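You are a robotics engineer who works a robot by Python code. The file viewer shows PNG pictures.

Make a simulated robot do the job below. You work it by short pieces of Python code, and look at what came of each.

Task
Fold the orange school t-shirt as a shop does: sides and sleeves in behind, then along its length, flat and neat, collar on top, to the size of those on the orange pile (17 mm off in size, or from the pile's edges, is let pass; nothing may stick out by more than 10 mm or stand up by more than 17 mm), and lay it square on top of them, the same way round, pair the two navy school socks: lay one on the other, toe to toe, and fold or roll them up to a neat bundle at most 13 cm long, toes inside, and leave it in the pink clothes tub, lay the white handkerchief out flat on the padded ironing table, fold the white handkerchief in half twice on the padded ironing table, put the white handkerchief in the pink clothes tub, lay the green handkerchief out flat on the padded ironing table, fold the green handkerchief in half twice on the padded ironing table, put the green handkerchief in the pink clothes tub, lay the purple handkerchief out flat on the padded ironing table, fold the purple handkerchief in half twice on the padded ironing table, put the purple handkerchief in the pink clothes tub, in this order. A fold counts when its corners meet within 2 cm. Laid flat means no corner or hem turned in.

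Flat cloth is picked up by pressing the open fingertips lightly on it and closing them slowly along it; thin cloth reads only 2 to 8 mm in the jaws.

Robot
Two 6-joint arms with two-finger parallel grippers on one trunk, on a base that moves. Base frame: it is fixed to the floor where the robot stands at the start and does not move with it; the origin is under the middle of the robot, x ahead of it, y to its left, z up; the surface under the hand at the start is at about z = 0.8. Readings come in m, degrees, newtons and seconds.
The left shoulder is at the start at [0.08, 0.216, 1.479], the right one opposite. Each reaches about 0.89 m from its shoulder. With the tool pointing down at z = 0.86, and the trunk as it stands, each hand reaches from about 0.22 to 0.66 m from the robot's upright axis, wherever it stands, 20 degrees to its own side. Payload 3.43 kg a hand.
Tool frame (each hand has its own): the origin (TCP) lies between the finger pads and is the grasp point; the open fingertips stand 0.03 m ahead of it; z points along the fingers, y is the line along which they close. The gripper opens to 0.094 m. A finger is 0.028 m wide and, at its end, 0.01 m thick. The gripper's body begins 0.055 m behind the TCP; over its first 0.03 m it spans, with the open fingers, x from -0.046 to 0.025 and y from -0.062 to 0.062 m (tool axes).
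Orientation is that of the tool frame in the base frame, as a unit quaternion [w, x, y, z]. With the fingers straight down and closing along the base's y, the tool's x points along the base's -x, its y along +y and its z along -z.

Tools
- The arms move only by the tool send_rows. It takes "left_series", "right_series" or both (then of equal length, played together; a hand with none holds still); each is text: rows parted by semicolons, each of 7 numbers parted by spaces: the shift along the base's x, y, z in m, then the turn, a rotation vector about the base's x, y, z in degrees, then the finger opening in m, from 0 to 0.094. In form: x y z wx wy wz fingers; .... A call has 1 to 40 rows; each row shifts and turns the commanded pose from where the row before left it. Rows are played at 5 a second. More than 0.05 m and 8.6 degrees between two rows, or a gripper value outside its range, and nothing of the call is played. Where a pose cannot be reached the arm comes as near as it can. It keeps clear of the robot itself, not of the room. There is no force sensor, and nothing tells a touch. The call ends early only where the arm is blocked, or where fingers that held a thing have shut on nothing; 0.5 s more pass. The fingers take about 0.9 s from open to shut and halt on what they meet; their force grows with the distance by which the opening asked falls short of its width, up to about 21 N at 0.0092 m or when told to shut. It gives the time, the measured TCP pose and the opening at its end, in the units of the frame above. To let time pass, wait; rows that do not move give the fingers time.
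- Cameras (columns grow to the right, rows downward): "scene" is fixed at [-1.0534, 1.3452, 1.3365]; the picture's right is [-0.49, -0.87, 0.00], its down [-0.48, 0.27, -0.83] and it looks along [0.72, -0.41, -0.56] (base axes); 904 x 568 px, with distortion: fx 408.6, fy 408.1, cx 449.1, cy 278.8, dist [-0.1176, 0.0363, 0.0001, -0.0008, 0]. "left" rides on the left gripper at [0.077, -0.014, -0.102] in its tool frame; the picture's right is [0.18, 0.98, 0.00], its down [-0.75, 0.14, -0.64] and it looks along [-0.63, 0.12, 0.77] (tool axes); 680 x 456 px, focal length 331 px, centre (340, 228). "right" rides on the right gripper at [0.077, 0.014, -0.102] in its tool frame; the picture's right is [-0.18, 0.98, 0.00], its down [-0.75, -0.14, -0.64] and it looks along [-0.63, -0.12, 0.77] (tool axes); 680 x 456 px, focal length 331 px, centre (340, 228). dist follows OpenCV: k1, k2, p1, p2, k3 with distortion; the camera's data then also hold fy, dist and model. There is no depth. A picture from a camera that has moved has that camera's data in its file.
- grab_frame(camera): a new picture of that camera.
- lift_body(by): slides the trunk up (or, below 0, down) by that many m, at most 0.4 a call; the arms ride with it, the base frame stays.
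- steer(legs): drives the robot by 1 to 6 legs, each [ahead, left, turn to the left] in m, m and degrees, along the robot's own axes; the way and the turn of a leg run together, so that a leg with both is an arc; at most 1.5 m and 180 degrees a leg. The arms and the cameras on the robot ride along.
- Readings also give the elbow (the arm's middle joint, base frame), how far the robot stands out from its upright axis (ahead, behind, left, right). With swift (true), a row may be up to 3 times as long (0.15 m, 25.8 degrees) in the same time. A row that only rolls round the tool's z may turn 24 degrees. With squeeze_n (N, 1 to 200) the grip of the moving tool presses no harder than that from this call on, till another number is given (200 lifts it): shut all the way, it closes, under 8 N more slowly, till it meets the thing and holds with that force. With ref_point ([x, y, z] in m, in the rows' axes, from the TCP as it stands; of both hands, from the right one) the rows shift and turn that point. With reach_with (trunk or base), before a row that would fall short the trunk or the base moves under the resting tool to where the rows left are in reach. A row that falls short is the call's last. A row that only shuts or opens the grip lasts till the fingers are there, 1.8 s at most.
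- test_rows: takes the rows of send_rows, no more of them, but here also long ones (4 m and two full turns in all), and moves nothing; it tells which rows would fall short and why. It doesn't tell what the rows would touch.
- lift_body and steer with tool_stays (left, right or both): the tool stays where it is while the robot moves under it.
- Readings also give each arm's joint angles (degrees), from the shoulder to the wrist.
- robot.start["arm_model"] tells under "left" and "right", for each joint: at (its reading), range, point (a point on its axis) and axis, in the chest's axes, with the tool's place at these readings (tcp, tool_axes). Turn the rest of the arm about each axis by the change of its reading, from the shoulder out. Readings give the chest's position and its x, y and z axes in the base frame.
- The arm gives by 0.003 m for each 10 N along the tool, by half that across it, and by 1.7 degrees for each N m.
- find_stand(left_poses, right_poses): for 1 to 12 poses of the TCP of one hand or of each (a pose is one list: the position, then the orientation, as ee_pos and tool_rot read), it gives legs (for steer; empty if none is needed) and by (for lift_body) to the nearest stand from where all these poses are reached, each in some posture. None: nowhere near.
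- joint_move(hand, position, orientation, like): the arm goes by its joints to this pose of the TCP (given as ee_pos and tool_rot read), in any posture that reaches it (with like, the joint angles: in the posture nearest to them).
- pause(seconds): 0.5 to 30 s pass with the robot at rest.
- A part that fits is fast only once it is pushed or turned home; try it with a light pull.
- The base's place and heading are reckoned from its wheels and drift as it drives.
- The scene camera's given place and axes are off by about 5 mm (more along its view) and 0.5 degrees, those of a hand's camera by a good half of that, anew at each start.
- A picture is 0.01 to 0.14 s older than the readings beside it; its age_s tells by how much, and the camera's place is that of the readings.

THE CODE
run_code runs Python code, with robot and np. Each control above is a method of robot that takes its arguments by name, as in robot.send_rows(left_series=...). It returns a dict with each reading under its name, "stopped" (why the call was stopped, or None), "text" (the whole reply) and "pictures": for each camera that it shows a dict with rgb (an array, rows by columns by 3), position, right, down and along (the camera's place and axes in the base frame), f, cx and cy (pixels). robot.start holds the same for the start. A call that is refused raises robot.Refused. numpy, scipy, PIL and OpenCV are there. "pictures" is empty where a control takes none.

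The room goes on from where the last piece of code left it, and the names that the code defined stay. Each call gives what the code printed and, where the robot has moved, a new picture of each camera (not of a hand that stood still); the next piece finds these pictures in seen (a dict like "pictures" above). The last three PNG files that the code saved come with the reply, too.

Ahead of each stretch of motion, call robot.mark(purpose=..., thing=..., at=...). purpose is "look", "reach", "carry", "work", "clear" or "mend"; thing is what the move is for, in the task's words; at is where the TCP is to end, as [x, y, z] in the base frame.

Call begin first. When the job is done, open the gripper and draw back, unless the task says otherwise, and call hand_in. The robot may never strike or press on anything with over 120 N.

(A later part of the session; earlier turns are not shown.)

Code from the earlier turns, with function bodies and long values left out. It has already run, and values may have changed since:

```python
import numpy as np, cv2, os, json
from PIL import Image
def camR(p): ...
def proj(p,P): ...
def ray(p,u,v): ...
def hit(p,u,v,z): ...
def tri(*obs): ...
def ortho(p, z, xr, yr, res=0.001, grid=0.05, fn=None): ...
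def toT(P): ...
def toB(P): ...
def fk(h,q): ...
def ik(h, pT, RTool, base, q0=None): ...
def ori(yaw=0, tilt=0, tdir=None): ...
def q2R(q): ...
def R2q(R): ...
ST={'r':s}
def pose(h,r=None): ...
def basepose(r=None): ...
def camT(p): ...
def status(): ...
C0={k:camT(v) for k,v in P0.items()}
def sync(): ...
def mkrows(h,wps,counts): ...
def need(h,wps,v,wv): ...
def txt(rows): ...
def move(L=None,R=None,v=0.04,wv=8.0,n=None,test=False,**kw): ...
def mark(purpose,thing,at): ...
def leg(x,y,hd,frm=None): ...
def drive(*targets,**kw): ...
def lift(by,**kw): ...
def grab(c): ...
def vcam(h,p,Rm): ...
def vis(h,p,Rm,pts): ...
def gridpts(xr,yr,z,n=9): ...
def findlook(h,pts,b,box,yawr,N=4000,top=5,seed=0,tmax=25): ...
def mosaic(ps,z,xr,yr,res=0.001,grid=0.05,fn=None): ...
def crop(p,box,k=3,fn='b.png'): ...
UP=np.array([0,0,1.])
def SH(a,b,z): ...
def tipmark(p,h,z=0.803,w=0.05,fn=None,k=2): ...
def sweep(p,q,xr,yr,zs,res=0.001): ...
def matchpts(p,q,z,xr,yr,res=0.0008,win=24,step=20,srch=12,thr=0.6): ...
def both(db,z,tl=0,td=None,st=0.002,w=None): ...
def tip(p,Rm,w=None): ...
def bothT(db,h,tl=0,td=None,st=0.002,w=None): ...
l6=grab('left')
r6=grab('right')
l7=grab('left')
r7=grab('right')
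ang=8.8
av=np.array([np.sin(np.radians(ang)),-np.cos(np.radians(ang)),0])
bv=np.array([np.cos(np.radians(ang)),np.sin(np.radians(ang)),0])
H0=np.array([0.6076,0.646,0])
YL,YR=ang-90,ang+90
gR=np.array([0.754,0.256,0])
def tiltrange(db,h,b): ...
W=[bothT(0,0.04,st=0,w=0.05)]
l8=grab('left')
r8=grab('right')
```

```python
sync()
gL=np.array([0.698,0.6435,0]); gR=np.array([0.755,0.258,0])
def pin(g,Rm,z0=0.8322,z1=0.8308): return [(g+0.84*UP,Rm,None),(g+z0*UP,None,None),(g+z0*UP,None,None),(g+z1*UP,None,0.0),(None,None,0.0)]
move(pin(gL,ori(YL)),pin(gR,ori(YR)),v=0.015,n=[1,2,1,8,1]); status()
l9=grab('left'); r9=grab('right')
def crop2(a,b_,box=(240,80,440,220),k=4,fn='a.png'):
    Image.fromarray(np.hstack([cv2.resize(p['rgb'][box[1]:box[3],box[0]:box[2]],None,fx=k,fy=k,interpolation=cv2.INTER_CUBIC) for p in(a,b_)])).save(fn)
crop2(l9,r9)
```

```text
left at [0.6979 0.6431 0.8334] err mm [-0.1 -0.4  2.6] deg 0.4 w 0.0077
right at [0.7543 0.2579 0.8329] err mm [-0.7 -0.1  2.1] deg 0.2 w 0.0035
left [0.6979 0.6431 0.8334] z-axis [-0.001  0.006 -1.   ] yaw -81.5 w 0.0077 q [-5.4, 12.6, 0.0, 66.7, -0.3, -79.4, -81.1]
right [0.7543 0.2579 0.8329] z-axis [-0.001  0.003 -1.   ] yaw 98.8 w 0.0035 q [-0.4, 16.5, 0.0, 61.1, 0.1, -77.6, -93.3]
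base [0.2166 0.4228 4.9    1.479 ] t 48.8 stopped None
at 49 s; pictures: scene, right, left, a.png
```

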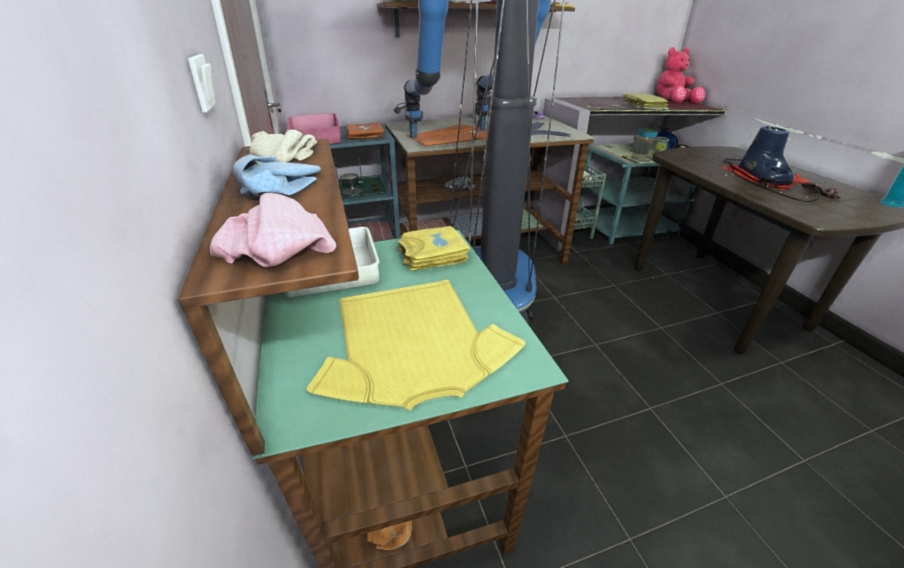

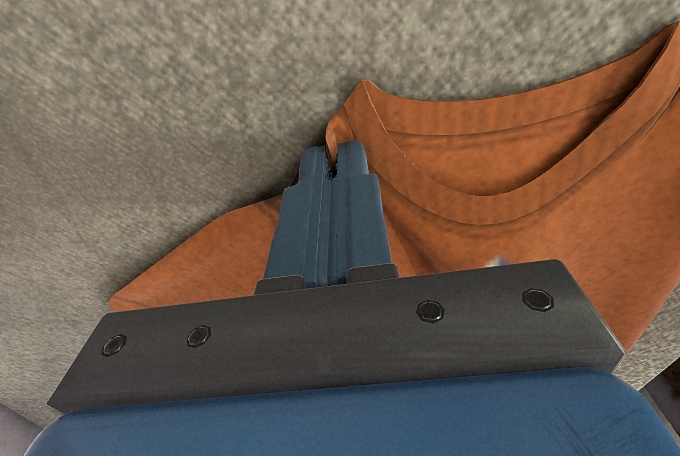

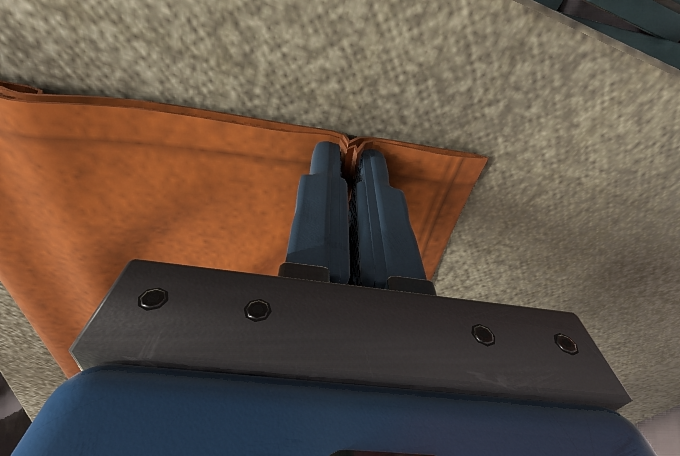

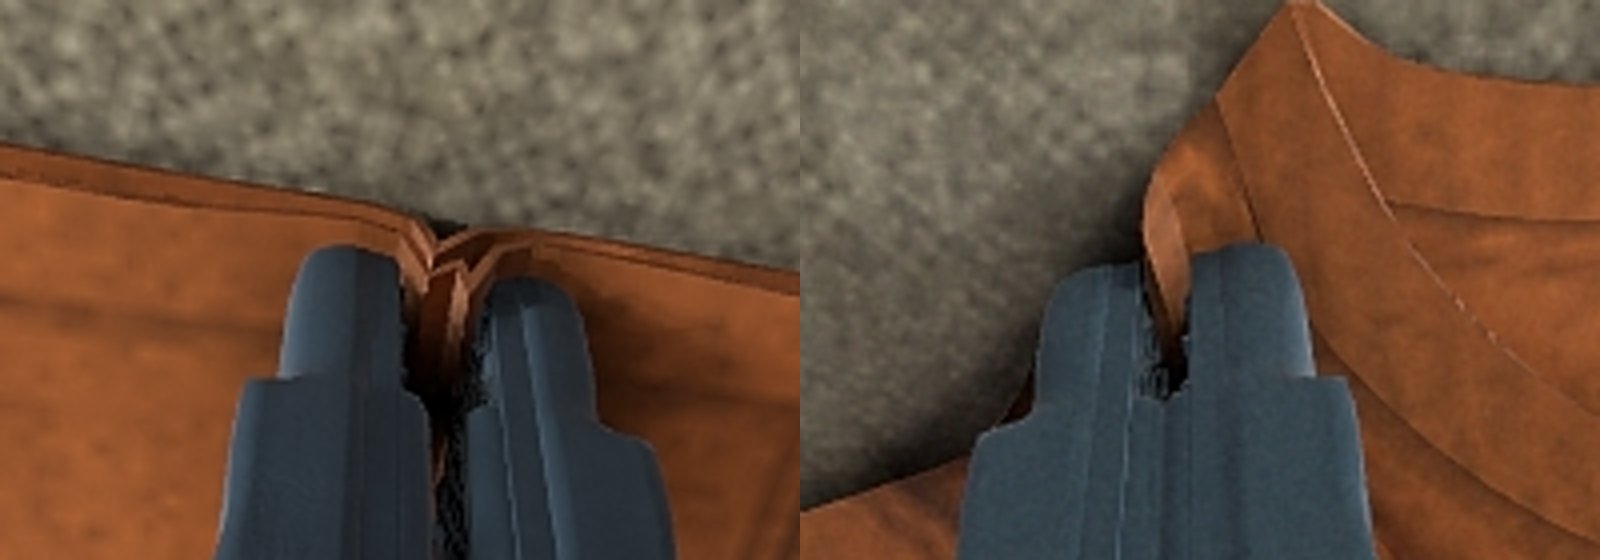

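```python
print(hit(l9,41,92,0.806),hit(l9,488,157,0.806),hit(r9,366,80,0.808))
mark('work','orange school t-shirt',gR-0.15*bv+1.01*UP)
W=[bothT(-0.008,0.035,st=0.001),bothT(-0.04,0.10),bothT(-0.10,0.158,3,ang),bothT(-0.155,0.178,4,ang)]
move([w[0] for w in W],[w[1] for w in W],v=0.02); status()
s3=grab('scene'); l10=grab('left'); r10=grab('right')
crop(s3,(390,75,510,150),10,'a.png'); crop2(l10,r10,(200,0,480,280),3,'b.png')
```

```text
[0.5792 0.6414 0.806 ] [0.7545 0.6735 0.806 ] [0.7441 0.2149 0.808 ]
left at [0.5424 0.6216 1.0103] err mm [-0.1  0.1  0.4] deg 0.5 w 0.0074
right at [0.6003 0.2326 1.01  ] err mm [0.2 0.6 0.1] deg 0.2 w 0.0035
left [0.5424 0.6216 1.0103] z-axis [ 0.066  0.018 -0.998] yaw -81.4 w 0.0074 q [-11.2, -14.3, 0.0, 128.4, -1.5, -110.5, -75.9]
right [0.6003 0.2326 1.01  ] z-axis [ 0.068  0.014 -0.998] yaw 98.7 w 0.0035 q [2.0, -11.3, 0.0, 125.8, 0.7, -110.6, -95.5]
base [0.2183 0.4227 4.9    1.479 ] t 52.2 stopped None
at 52 s; pictures: scene, right, left, a.png, b.png
```

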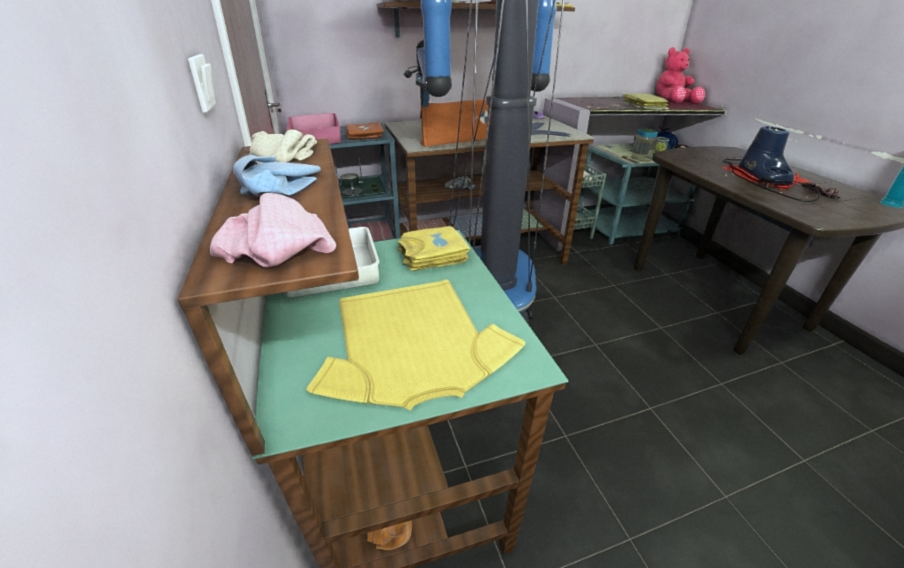

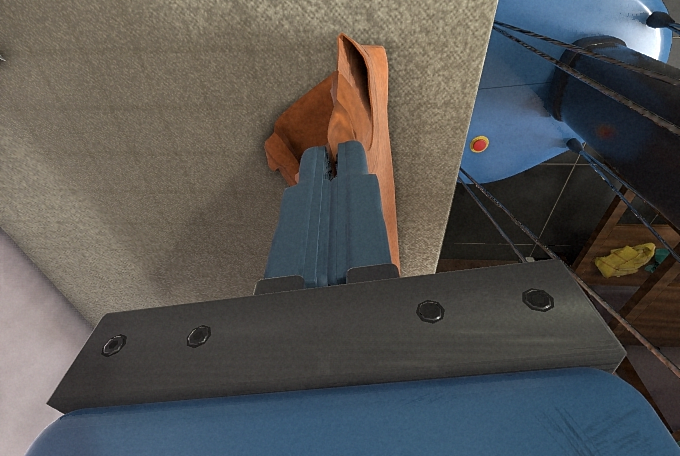

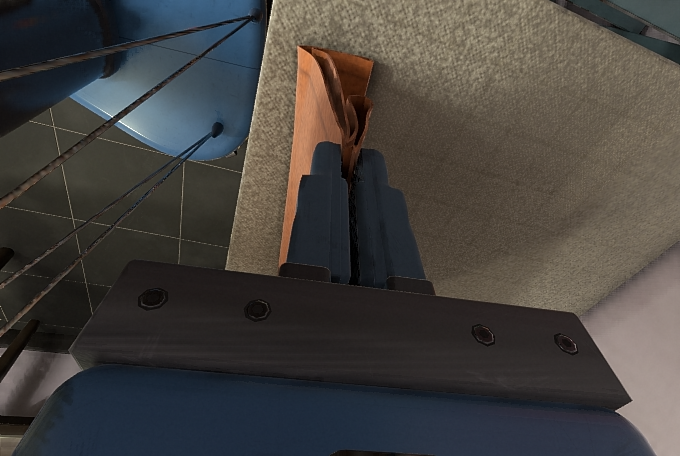

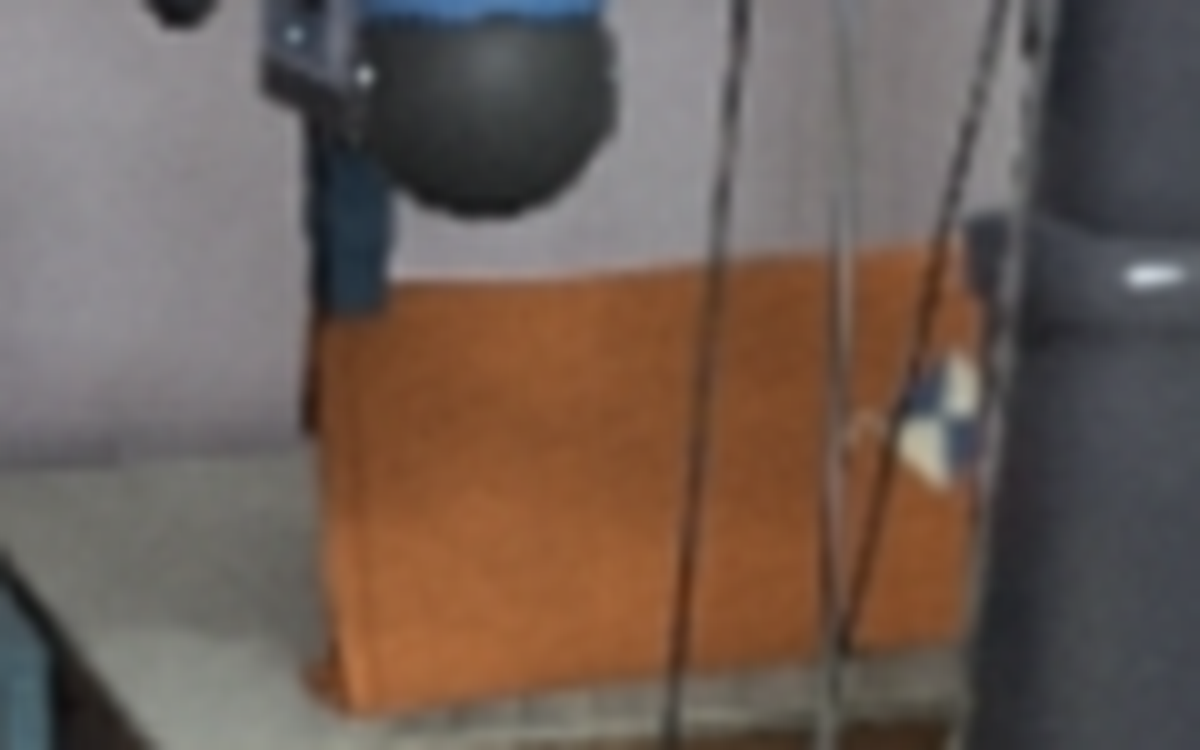

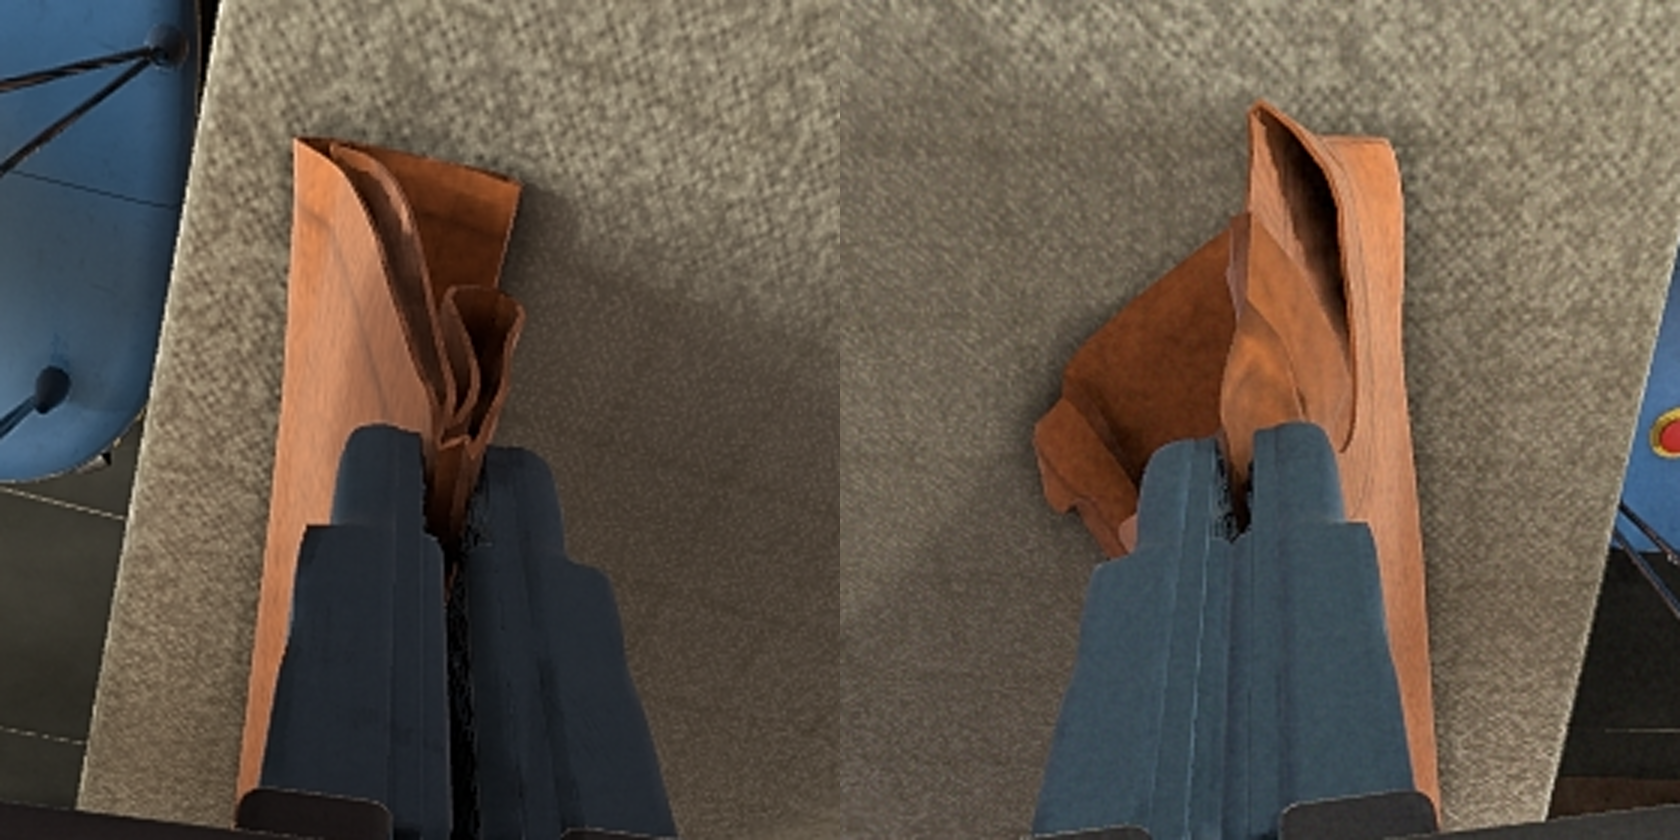

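```python
im=r10['rgb'][50:210,240:380].astype(float); im=(255*(im/255)**0.6).astype(np.uint8)
Image.fromarray(cv2.resize(im,None,fx=7,fy=7,interpolation=cv2.INTER_CUBIC)).save('a.png')
for uv in[(265,143),(274,133),(268,165),(285,186),(336,71),(384,47)]:
    P=hit(r10,*uv,0.808); print(uv,P,'a %.3f b %.3f'%((P-H0)@av,(P-H0)@bv))
for uv in[(298,46),(374,60)]:
    P=hit(l10,*uv,0.808); print(uv,P,'a %.3f b %.3f'%((P-H0)@av,(P-H0)@bv))
```

```text
(265, 143) [0.6919 0.3016 0.808 ] a 0.353 b 0.031
(274, 133) [0.681 0.291 0.808] a 0.362 b 0.018
(268, 165) [0.6933 0.3267 0.808 ] a 0.329 b 0.036
(285, 186) [0.6789 0.3528 0.808 ] a 0.301 b 0.026
(336, 71) [0.6178 0.2351 0.808 ] a 0.408 b -0.053
(384, 47) [0.5779 0.2174 0.808 ] a 0.419 b -0.095
(298, 46) [0.5175 0.6313 0.808 ] a 0.001 b -0.091
(374, 60) [0.5807 0.6412 0.808 ] a 0.001 b -0.027
at 52 s; pictures: a.png
```

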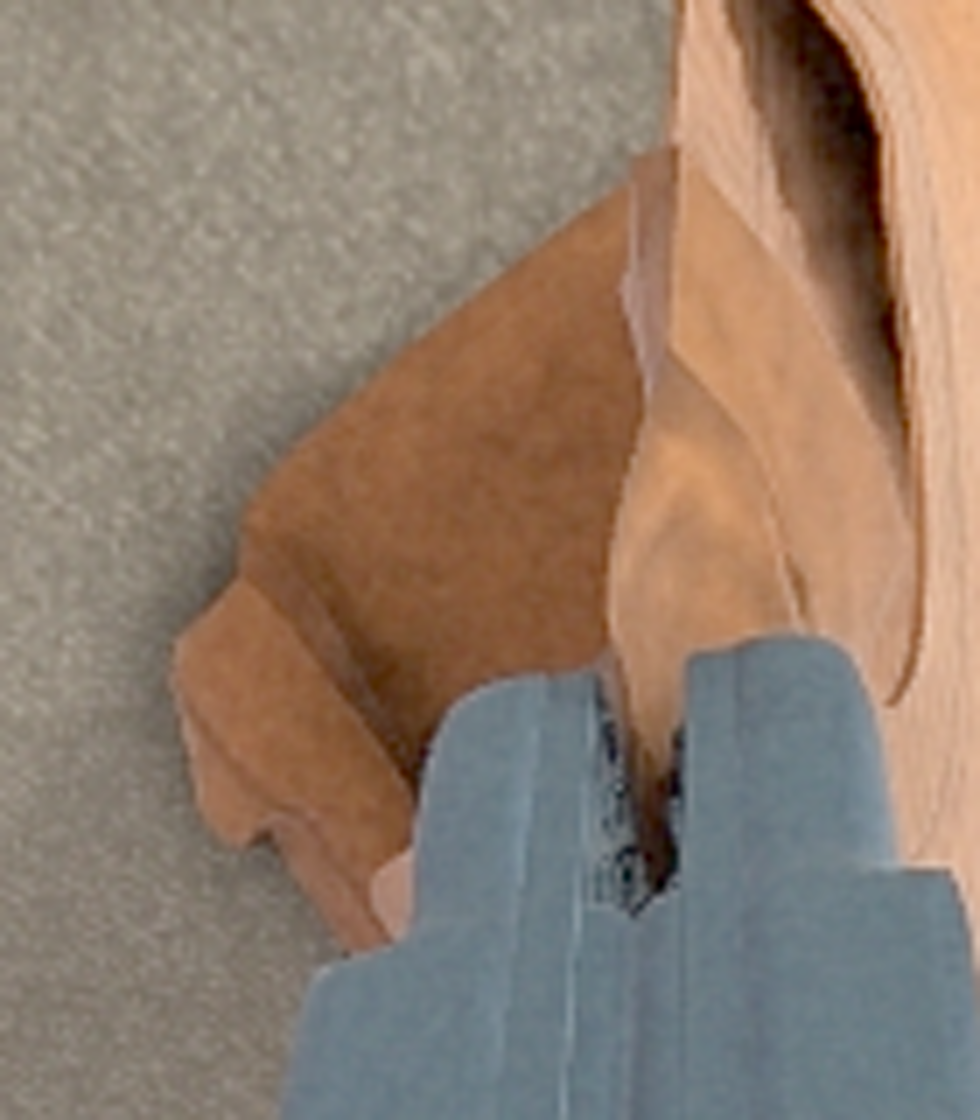

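```python
sc=C0['scene']
def hitx(p,u,v,x):
    d=ray(p,u,v); o=p['position']; return o+d*(x-o[0])/d[0]
Image.fromarray(np.vstack([cv2.resize(p['rgb'][0:60,360:600],None,fx=6,fy=6,interpolation=cv2.INTER_CUBIC) for p in(sc,s3)])).save('a.png')
for uv in[(396,36),(396,10),(535,35),(379,8),(379,3),(575,10)]:
    print(uv,hitx(sc,*uv,1.09),hitx(sc,*uv,0.9))
print(proj(sc,np.array([[1.08,0.72,0.802],[0.488,0.72,0.802],[0.488,-0.275,0.802]])))
```

```text
(396, 36) [1.09   0.6435 1.2533] [0.9    0.6786 1.2599]
(396, 10) [1.09   0.6363 1.3763] [0.9    0.672  1.3732]
(535, 35) [ 1.09   -0.1713  1.2548] [ 0.9    -0.0719  1.2613]
(379, 8) [1.09   0.7236 1.3864] [0.9    0.7523 1.3825]
(379, 3) [1.09   0.7218 1.4091] [0.9    0.7507 1.4034]
(575, 10) [ 1.09   -0.4191  1.3927] [ 0.9    -0.3002  1.3883]
[[387.851  123.2618]
 [409.8986 151.3741]
 [597.8515 137.227 ]]
at 52 s; pictures: a.png
```

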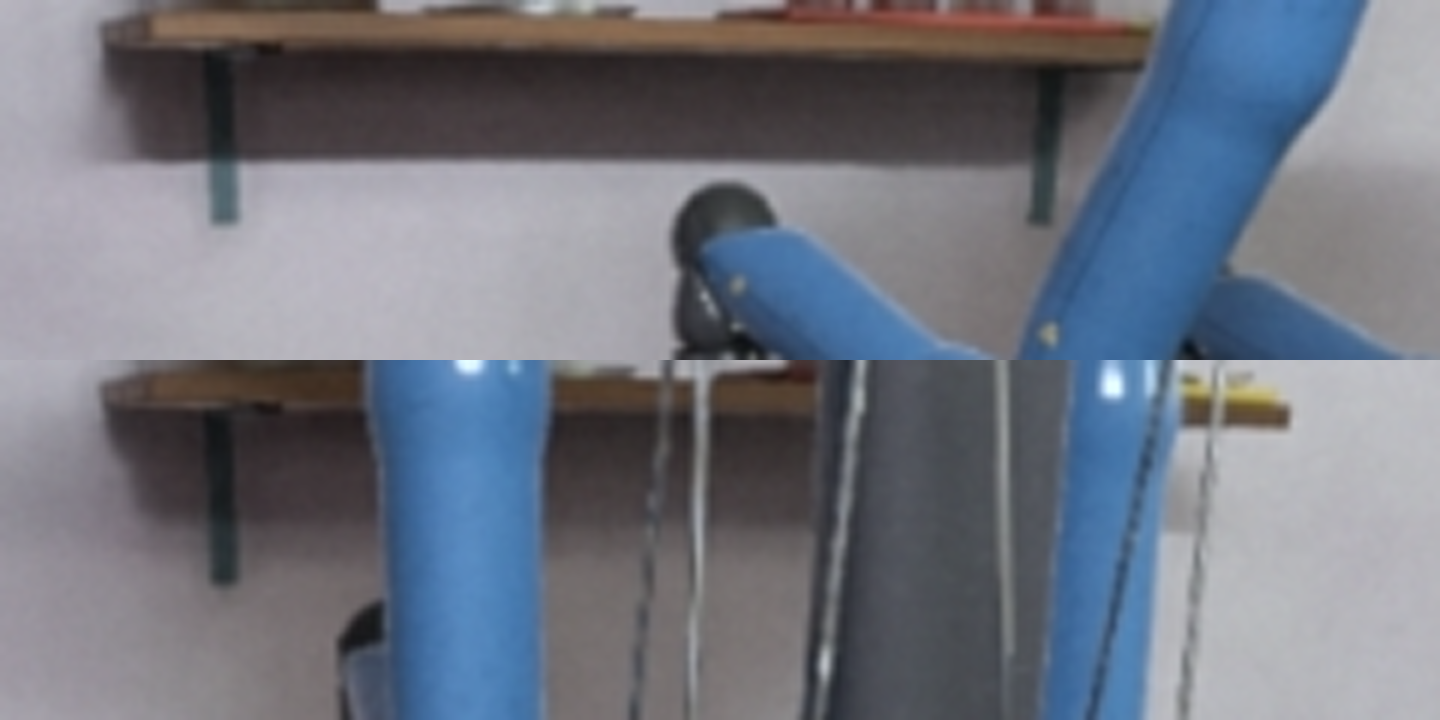

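```python
W=[bothT(-0.135,0.25,22,ang),bothT(-0.05,0.335,40,ang),bothT(0.08,0.365,48,ang),bothT(0.19,0.365,50,ang)]
L=[w[0] for w in W];Rr=[w[1] for w in W]
b=basepose()
for w in W:
    q,e=ik('right',*w[1][:2],b); print(q.round(),round(e,1),'wrist',w[1][0]-0.205*w[1][1][:,2])
r=move(L,Rr,v=0.025,test=True)
if 'every row' in r['text']:
    mark('mend','orange school t-shirt',Rr[-1][0])
    move(L,Rr,v=0.025); status()
    s3=grab('scene'); l10=grab('left'); r10=grab('right')
    crop(s3,(380,45,510,150),8,'a.png')
```

```text
[   3.  -16.    0.  140.    3. -103.  -96.] 0.0 wrist [0.5349 0.2219 1.2699]
[  2.  -7.   0. 143.   4. -96. -94.] 0.0 wrist [0.5566 0.2253 1.317 ]
[  0.   9.   0. 125.   3. -87. -93.] 0.0 wrist [0.6618 0.2415 1.3242]
[ -1.  23.   0. 104.   3. -77. -93.] 0.0 wrist [0.7652 0.2576 1.3181]
19 rows: every row is in reach
left at [0.8625 0.6716 1.1863] err mm [-0.2  0.5  0. ] deg 0.5 w 0.0048
right at [0.9198 0.2824 1.1862] err mm [-0.5  0.8 -0.1] deg 0.1 w 0.0035
left [0.8625 0.6716 1.1863] z-axis [ 0.753  0.122 -0.647] yaw -81.0 w 0.0048 q [-4.8, 19.9, 0.0, 108.5, -6.9, -79.1, -83.1]
right [0.9198 0.2824 1.1862] z-axis [ 0.757  0.116 -0.643] yaw 98.7 w 0.0035 q [-0.4, 22.6, 0.0, 104.0, 2.5, -76.7, -92.7]
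base [0.2176 0.4228 4.9    1.479 ] t 58.3 stopped None
at 59 s; pictures: scene, right, left, a.png
```

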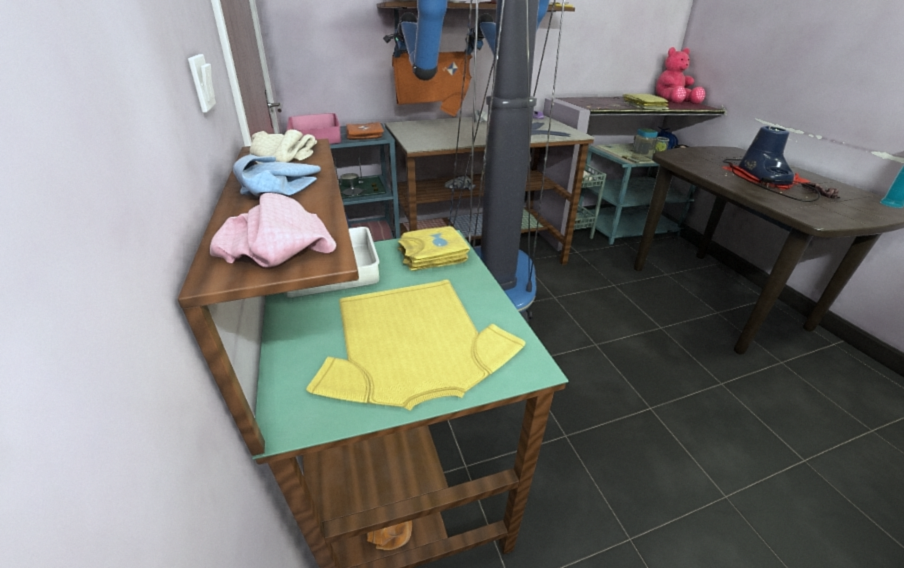

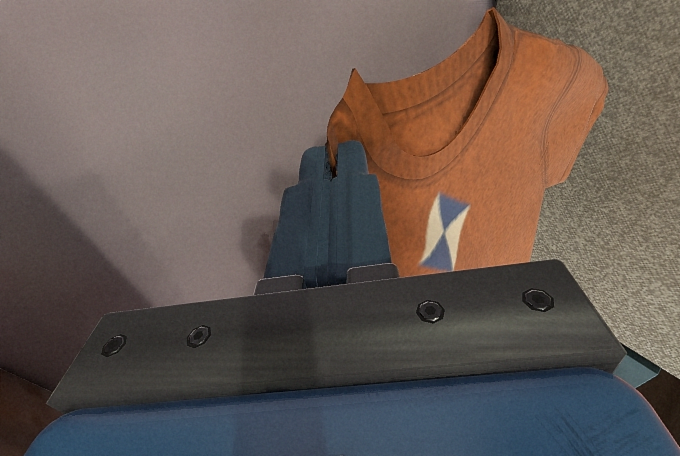

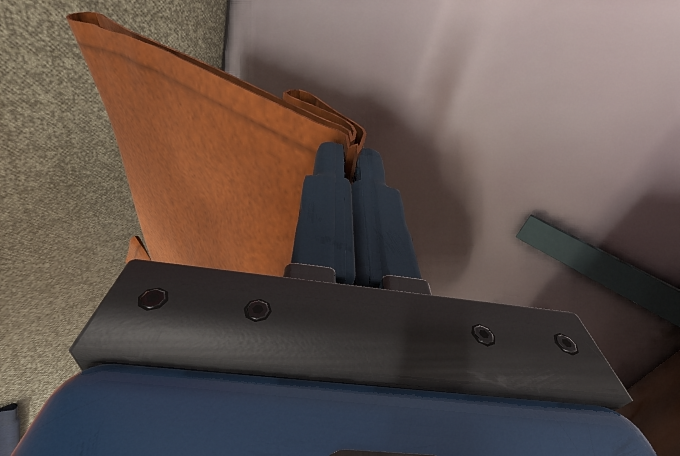

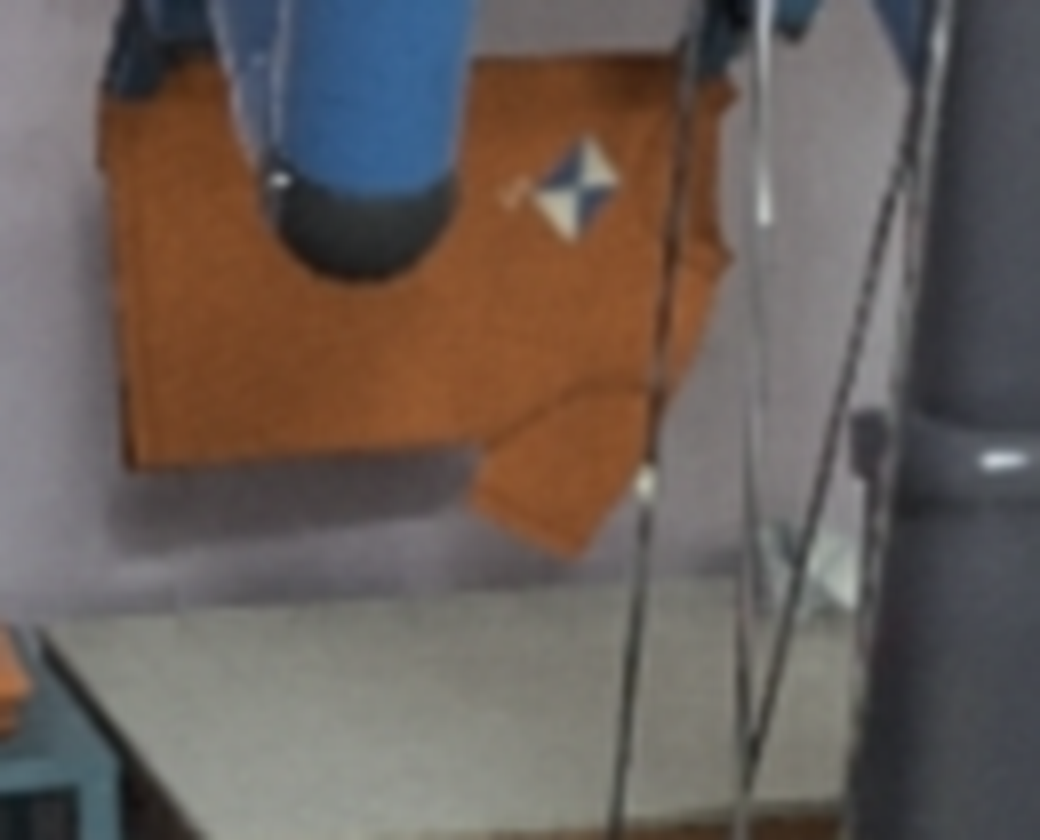

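```python
for x in(0.92,0.95,0.98): print(hitx(sc,380+575/8,45+560/8,x),hitx(sc,380+132/8,45+470/8,x-0.05))
print(tri((sc,380+575/8,45+560/8),(r10,607,88)),tri((sc,380+132/8,45+470/8),(l10,69,15)))
print(proj(sc,pose('left')[0]+0.03*pose('left')[1][:,2]),(380+130/8,45+97/8))
```

```text
[0.92   0.3868 0.8578] [0.87   0.7006 0.9444]
[0.95   0.3774 0.8514] [0.9    0.6953 0.939 ]
[0.98   0.368  0.8449] [0.93   0.69   0.9336]
(array([0.9309, 0.3683, 0.8477]), [array([2.5, 1.2]), array([-15.4,  13.8])]) (array([0.86  , 0.6931, 0.947 ]), [array([ 1.7, -0.3]), array([ -0.1, -16.1])])
[398.2919  56.6411] (396.25, 57.125)
at 59 s; pictures: none, as the robot has not moved
```

```python
W=[bothT(0.18,0.312,50,ang),bothT(0.13,0.295,49,ang),bothT(0.075,0.225,47,ang),bothT(0.03,0.2,46,ang),bothT(-0.06,0.12,44,ang),bothT(-0.13,0.05,42,ang),bothT(-0.168,0.017,40,ang)]
L=[w[0] for w in W];Rr=[w[1] for w in W]
r=move(L,Rr,v=0.018,test=True)
if 'every row' in r['text']:
    mark('work','orange school t-shirt',Rr[-1][0])
    move(L,Rr,v=0.018); status()
    l11=grab('left'); r11=grab('right')
    crop(l11,(300,50,600,290),3,'a.png'); crop(r11,(100,30,400,300),3,'b.png')
```

```text
30 rows: every row is in reach
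left at [0.5124 0.6175 0.8421] err mm [-0.2  0.7  0.1] deg 0.5 w 0.0046
right at [0.5703 0.2281 0.8424] err mm [0.1 0.7 0.4] deg 0.2 w 0.0035
left [0.5124 0.6175 0.8421] z-axis [ 0.631  0.097 -0.77 ] yaw -81.7 w 0.0046 q [-29.3, -32.7, 0.0, 100.5, -34.4, -38.2, -35.5]
right [0.5703 0.2281 0.8424] z-axis [ 0.635  0.095 -0.766] yaw 98.6 w 0.0035 q [8.1, -31.5, 0.0, 99.9, 14.8, -30.0, -111.9]
base [0.2172 0.423  4.9    1.479 ] t 67.2 stopped None
at 67 s; pictures: scene, right, left, a.png, b.png
```

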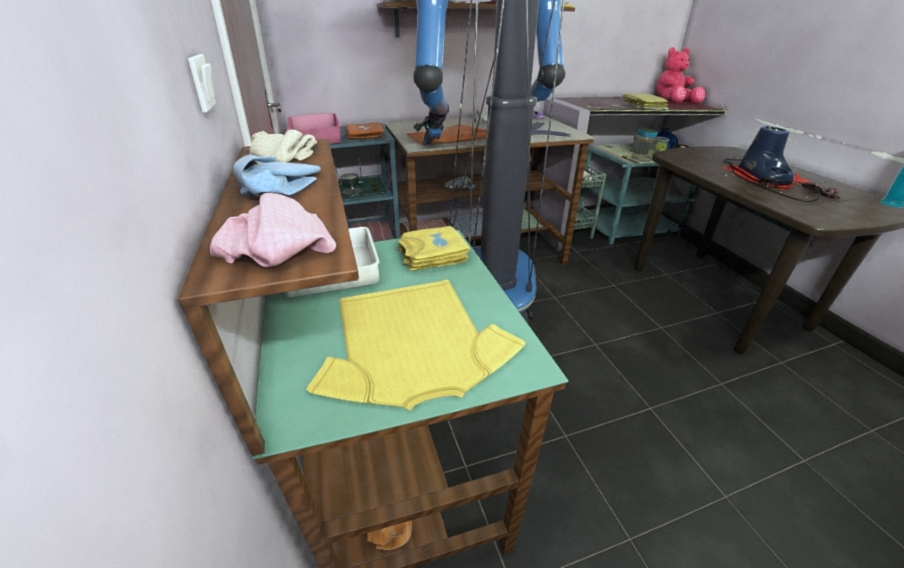

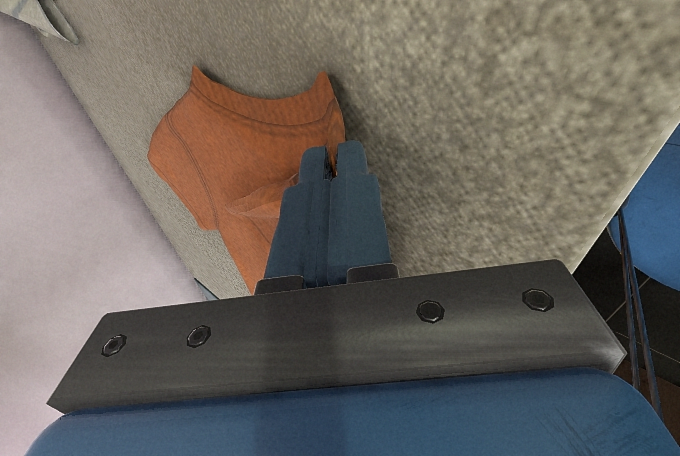

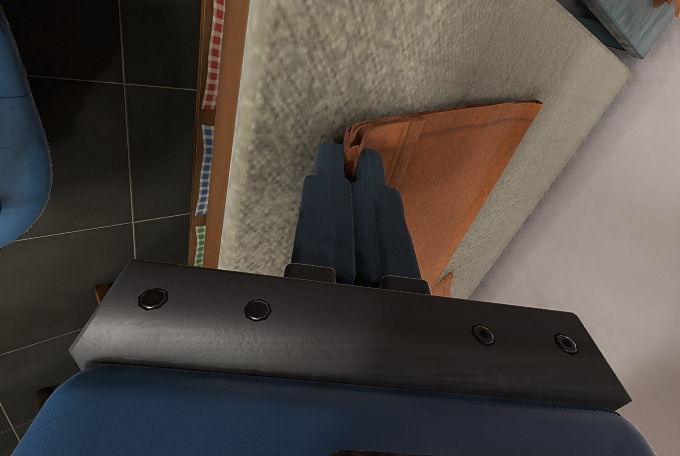

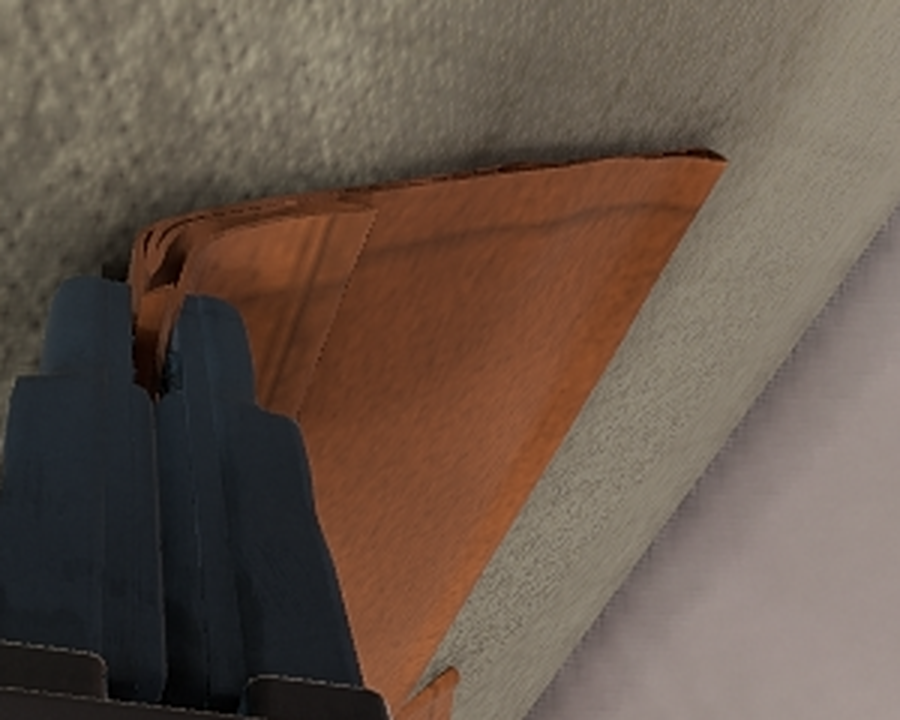

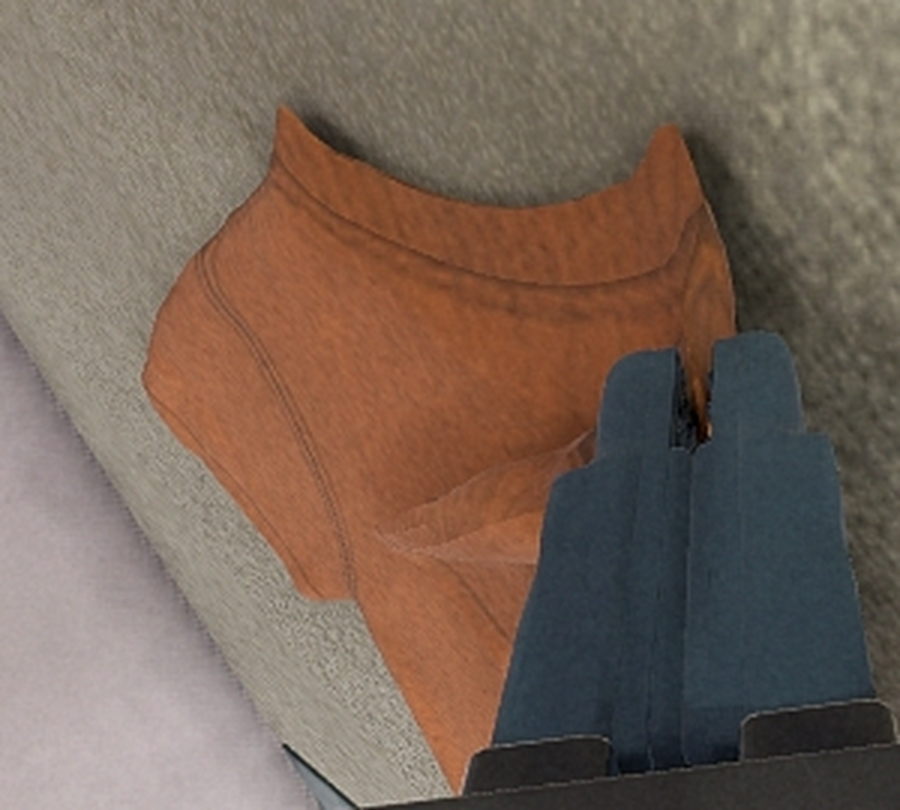

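```python
mark('clear','orange school t-shirt',gR-0.03*bv+0.99*UP)
W=[bothT(-0.168,0.017,40,ang,w=0.018),bothT(-0.19,0.04,38,ang,w=0.024),bothT(-0.16,0.10,20,ang,w=0.05),bothT(-0.03,0.17,0,ang,w=0.094,st=0.01)]
move([w[0] for w in W],[w[1] for w in W],v=[0.01,0.012,0.03,0.035]); status()
l12=grab('left'); r12=grab('right')
mosaic([l12,r12],0.808,(0.48,0.98),(0.15,0.72),0.0005,0.02,'a.png');
```

```text
left at [0.6685 0.6489 1.0009] err mm [ 1.6  0.1 -1.1] deg 0.3 w 0.0941
right at [0.7289 0.2437 1.0015] err mm [ 2.   0.2 -0.5] deg 0.3 w 0.0941
left [0.6685 0.6489 1.0009] z-axis [-0.004  0.001 -1.   ] yaw -81.4 w 0.0941 q [-4.5, 7.1, 0.0, 104.5, -0.1, -111.7, -82.0]
right [0.7289 0.2437 1.0015] z-axis [-0.001  0.003 -1.   ] yaw 98.6 w 0.0941 q [1.2, 10.5, 0.0, 100.1, 0.1, -110.6, -94.6]
base [0.2185 0.4229 4.9    1.479 ] t 71.5 stopped None
at 71 s; pictures: scene, right, left, a.png
```

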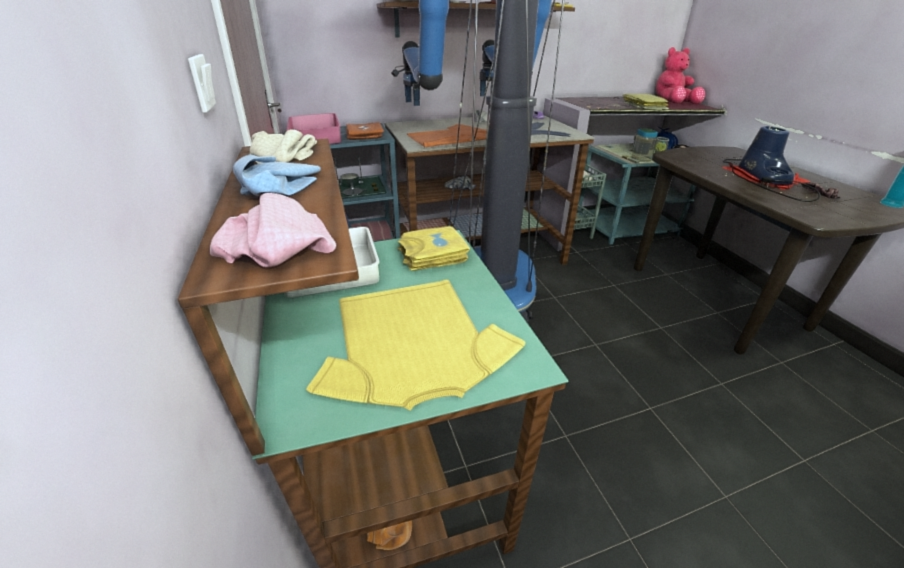

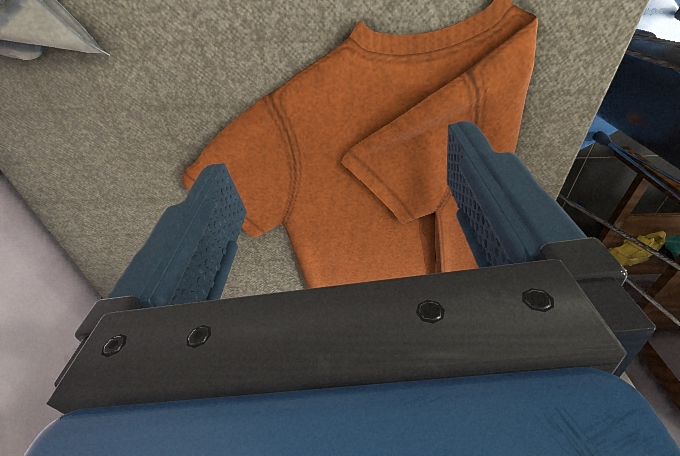

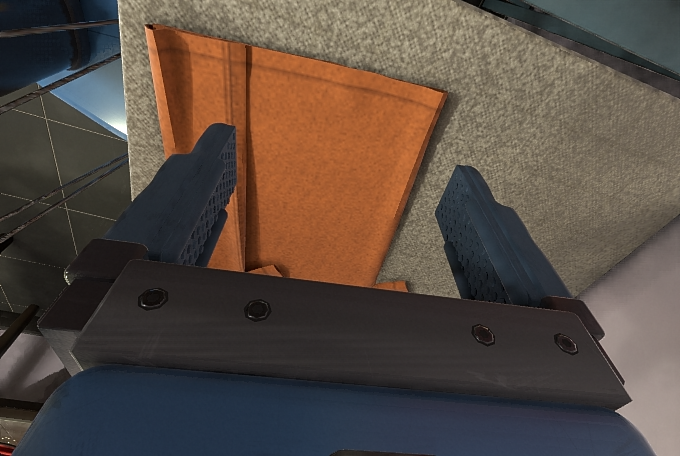

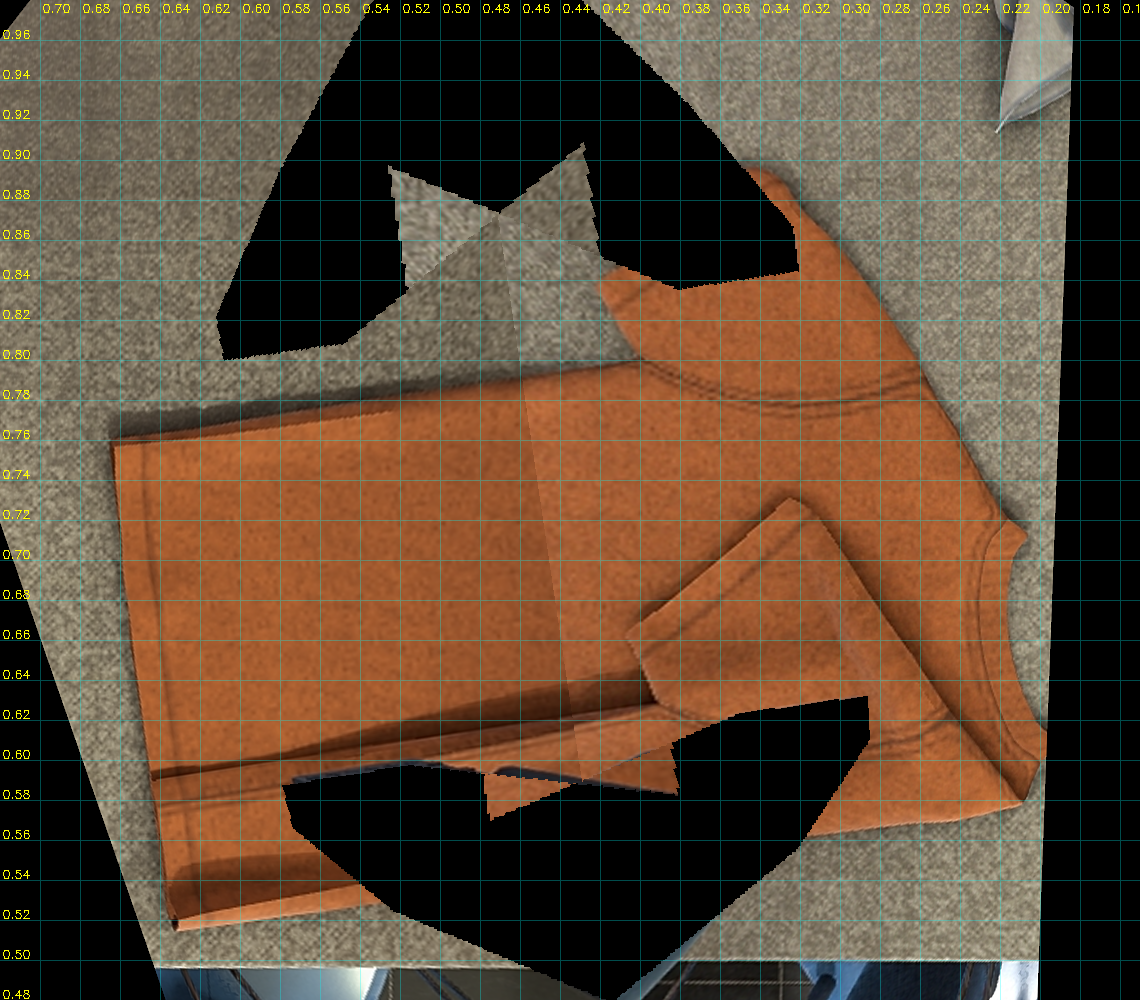

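```python
ang=8.3; av=np.array([np.sin(np.radians(ang)),-np.cos(np.radians(ang)),0]); bv=np.array([np.cos(np.radians(ang)),np.sin(np.radians(ang)),0])
H0=np.array([0.598,0.643,0]); YL,YR=ang-90,ang+90
def ab(P): return np.round([(np.array(P)-H0)@av,(np.array(P)-H0)@bv,P[2]],4)
def rest():
    # fresh readings at rest
    with open('now.json') as f: return f.read()[:300]
print(rest())
mark('reach','orange school t-shirt',SH(0.338,0.243,0.833))
lift(-0.09)
move([(SH(0.019,0.158,0.87),ori(YL),0.036)],[(SH(0.338,0.243,0.87),ori(YR),0.042)],v=0.03); status()
l13=grab('left'); r13=grab('right')
Image.fromarray(np.hstack([tipmark(l13,'left',0.805,0.036)[:600,300:1100],tipmark(r13,'right',0.805,0.042)[:600,300:1100]])).save('a.png')
```

```text
{"scene": "pics/066_scene", "right": "pics/066_right", "left": "pics/066_left"}
left [0.6686 0.6487 0.9118] z-axis [-0.002  0.001 -1.   ] yaw -81.4 w 0.0941 q [-4.6, 7.2, 0.0, 104.5, -0.1, -111.9, -82.0]
right [0.7289 0.2437 0.9122] z-axis [ 0.001  0.002 -1.   ] yaw 98.6 w 0.0941 q [1.2, 10.6, 0.0, 100.2, 0.1, -110.7, -94.6]
base [0.2178 0.4228 4.9    1.3886] t 73.2 stopped None
left at [0.7571 0.6475 0.8692] err mm [ 0.   0.5 -0.8] deg 0.5 w 0.0355
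right at [0.8858 0.343  0.87  ] err mm [-1.4 -0.6  0. ] deg 0.3 w 0.0426
left [0.7571 0.6475 0.8692] z-axis [-0.006  0.002 -1.   ] yaw -81.4 w 0.0355 q [-4.8, 20.3, 0.0, 78.7, -0.1, -99.3, -81.7]
right [0.8858 0.343  0.87  ] z-axis [-0.004 -0.002 -1.   ] yaw 98.5 w 0.0426 q [-7.6, 42.5, 0.0, 41.2, -0.1, -84.0, -85.8]
base [0.2181 0.4229 4.9    1.3885] t 75.7 stopped None
at 76 s; pictures: scene, right, left, a.png
```

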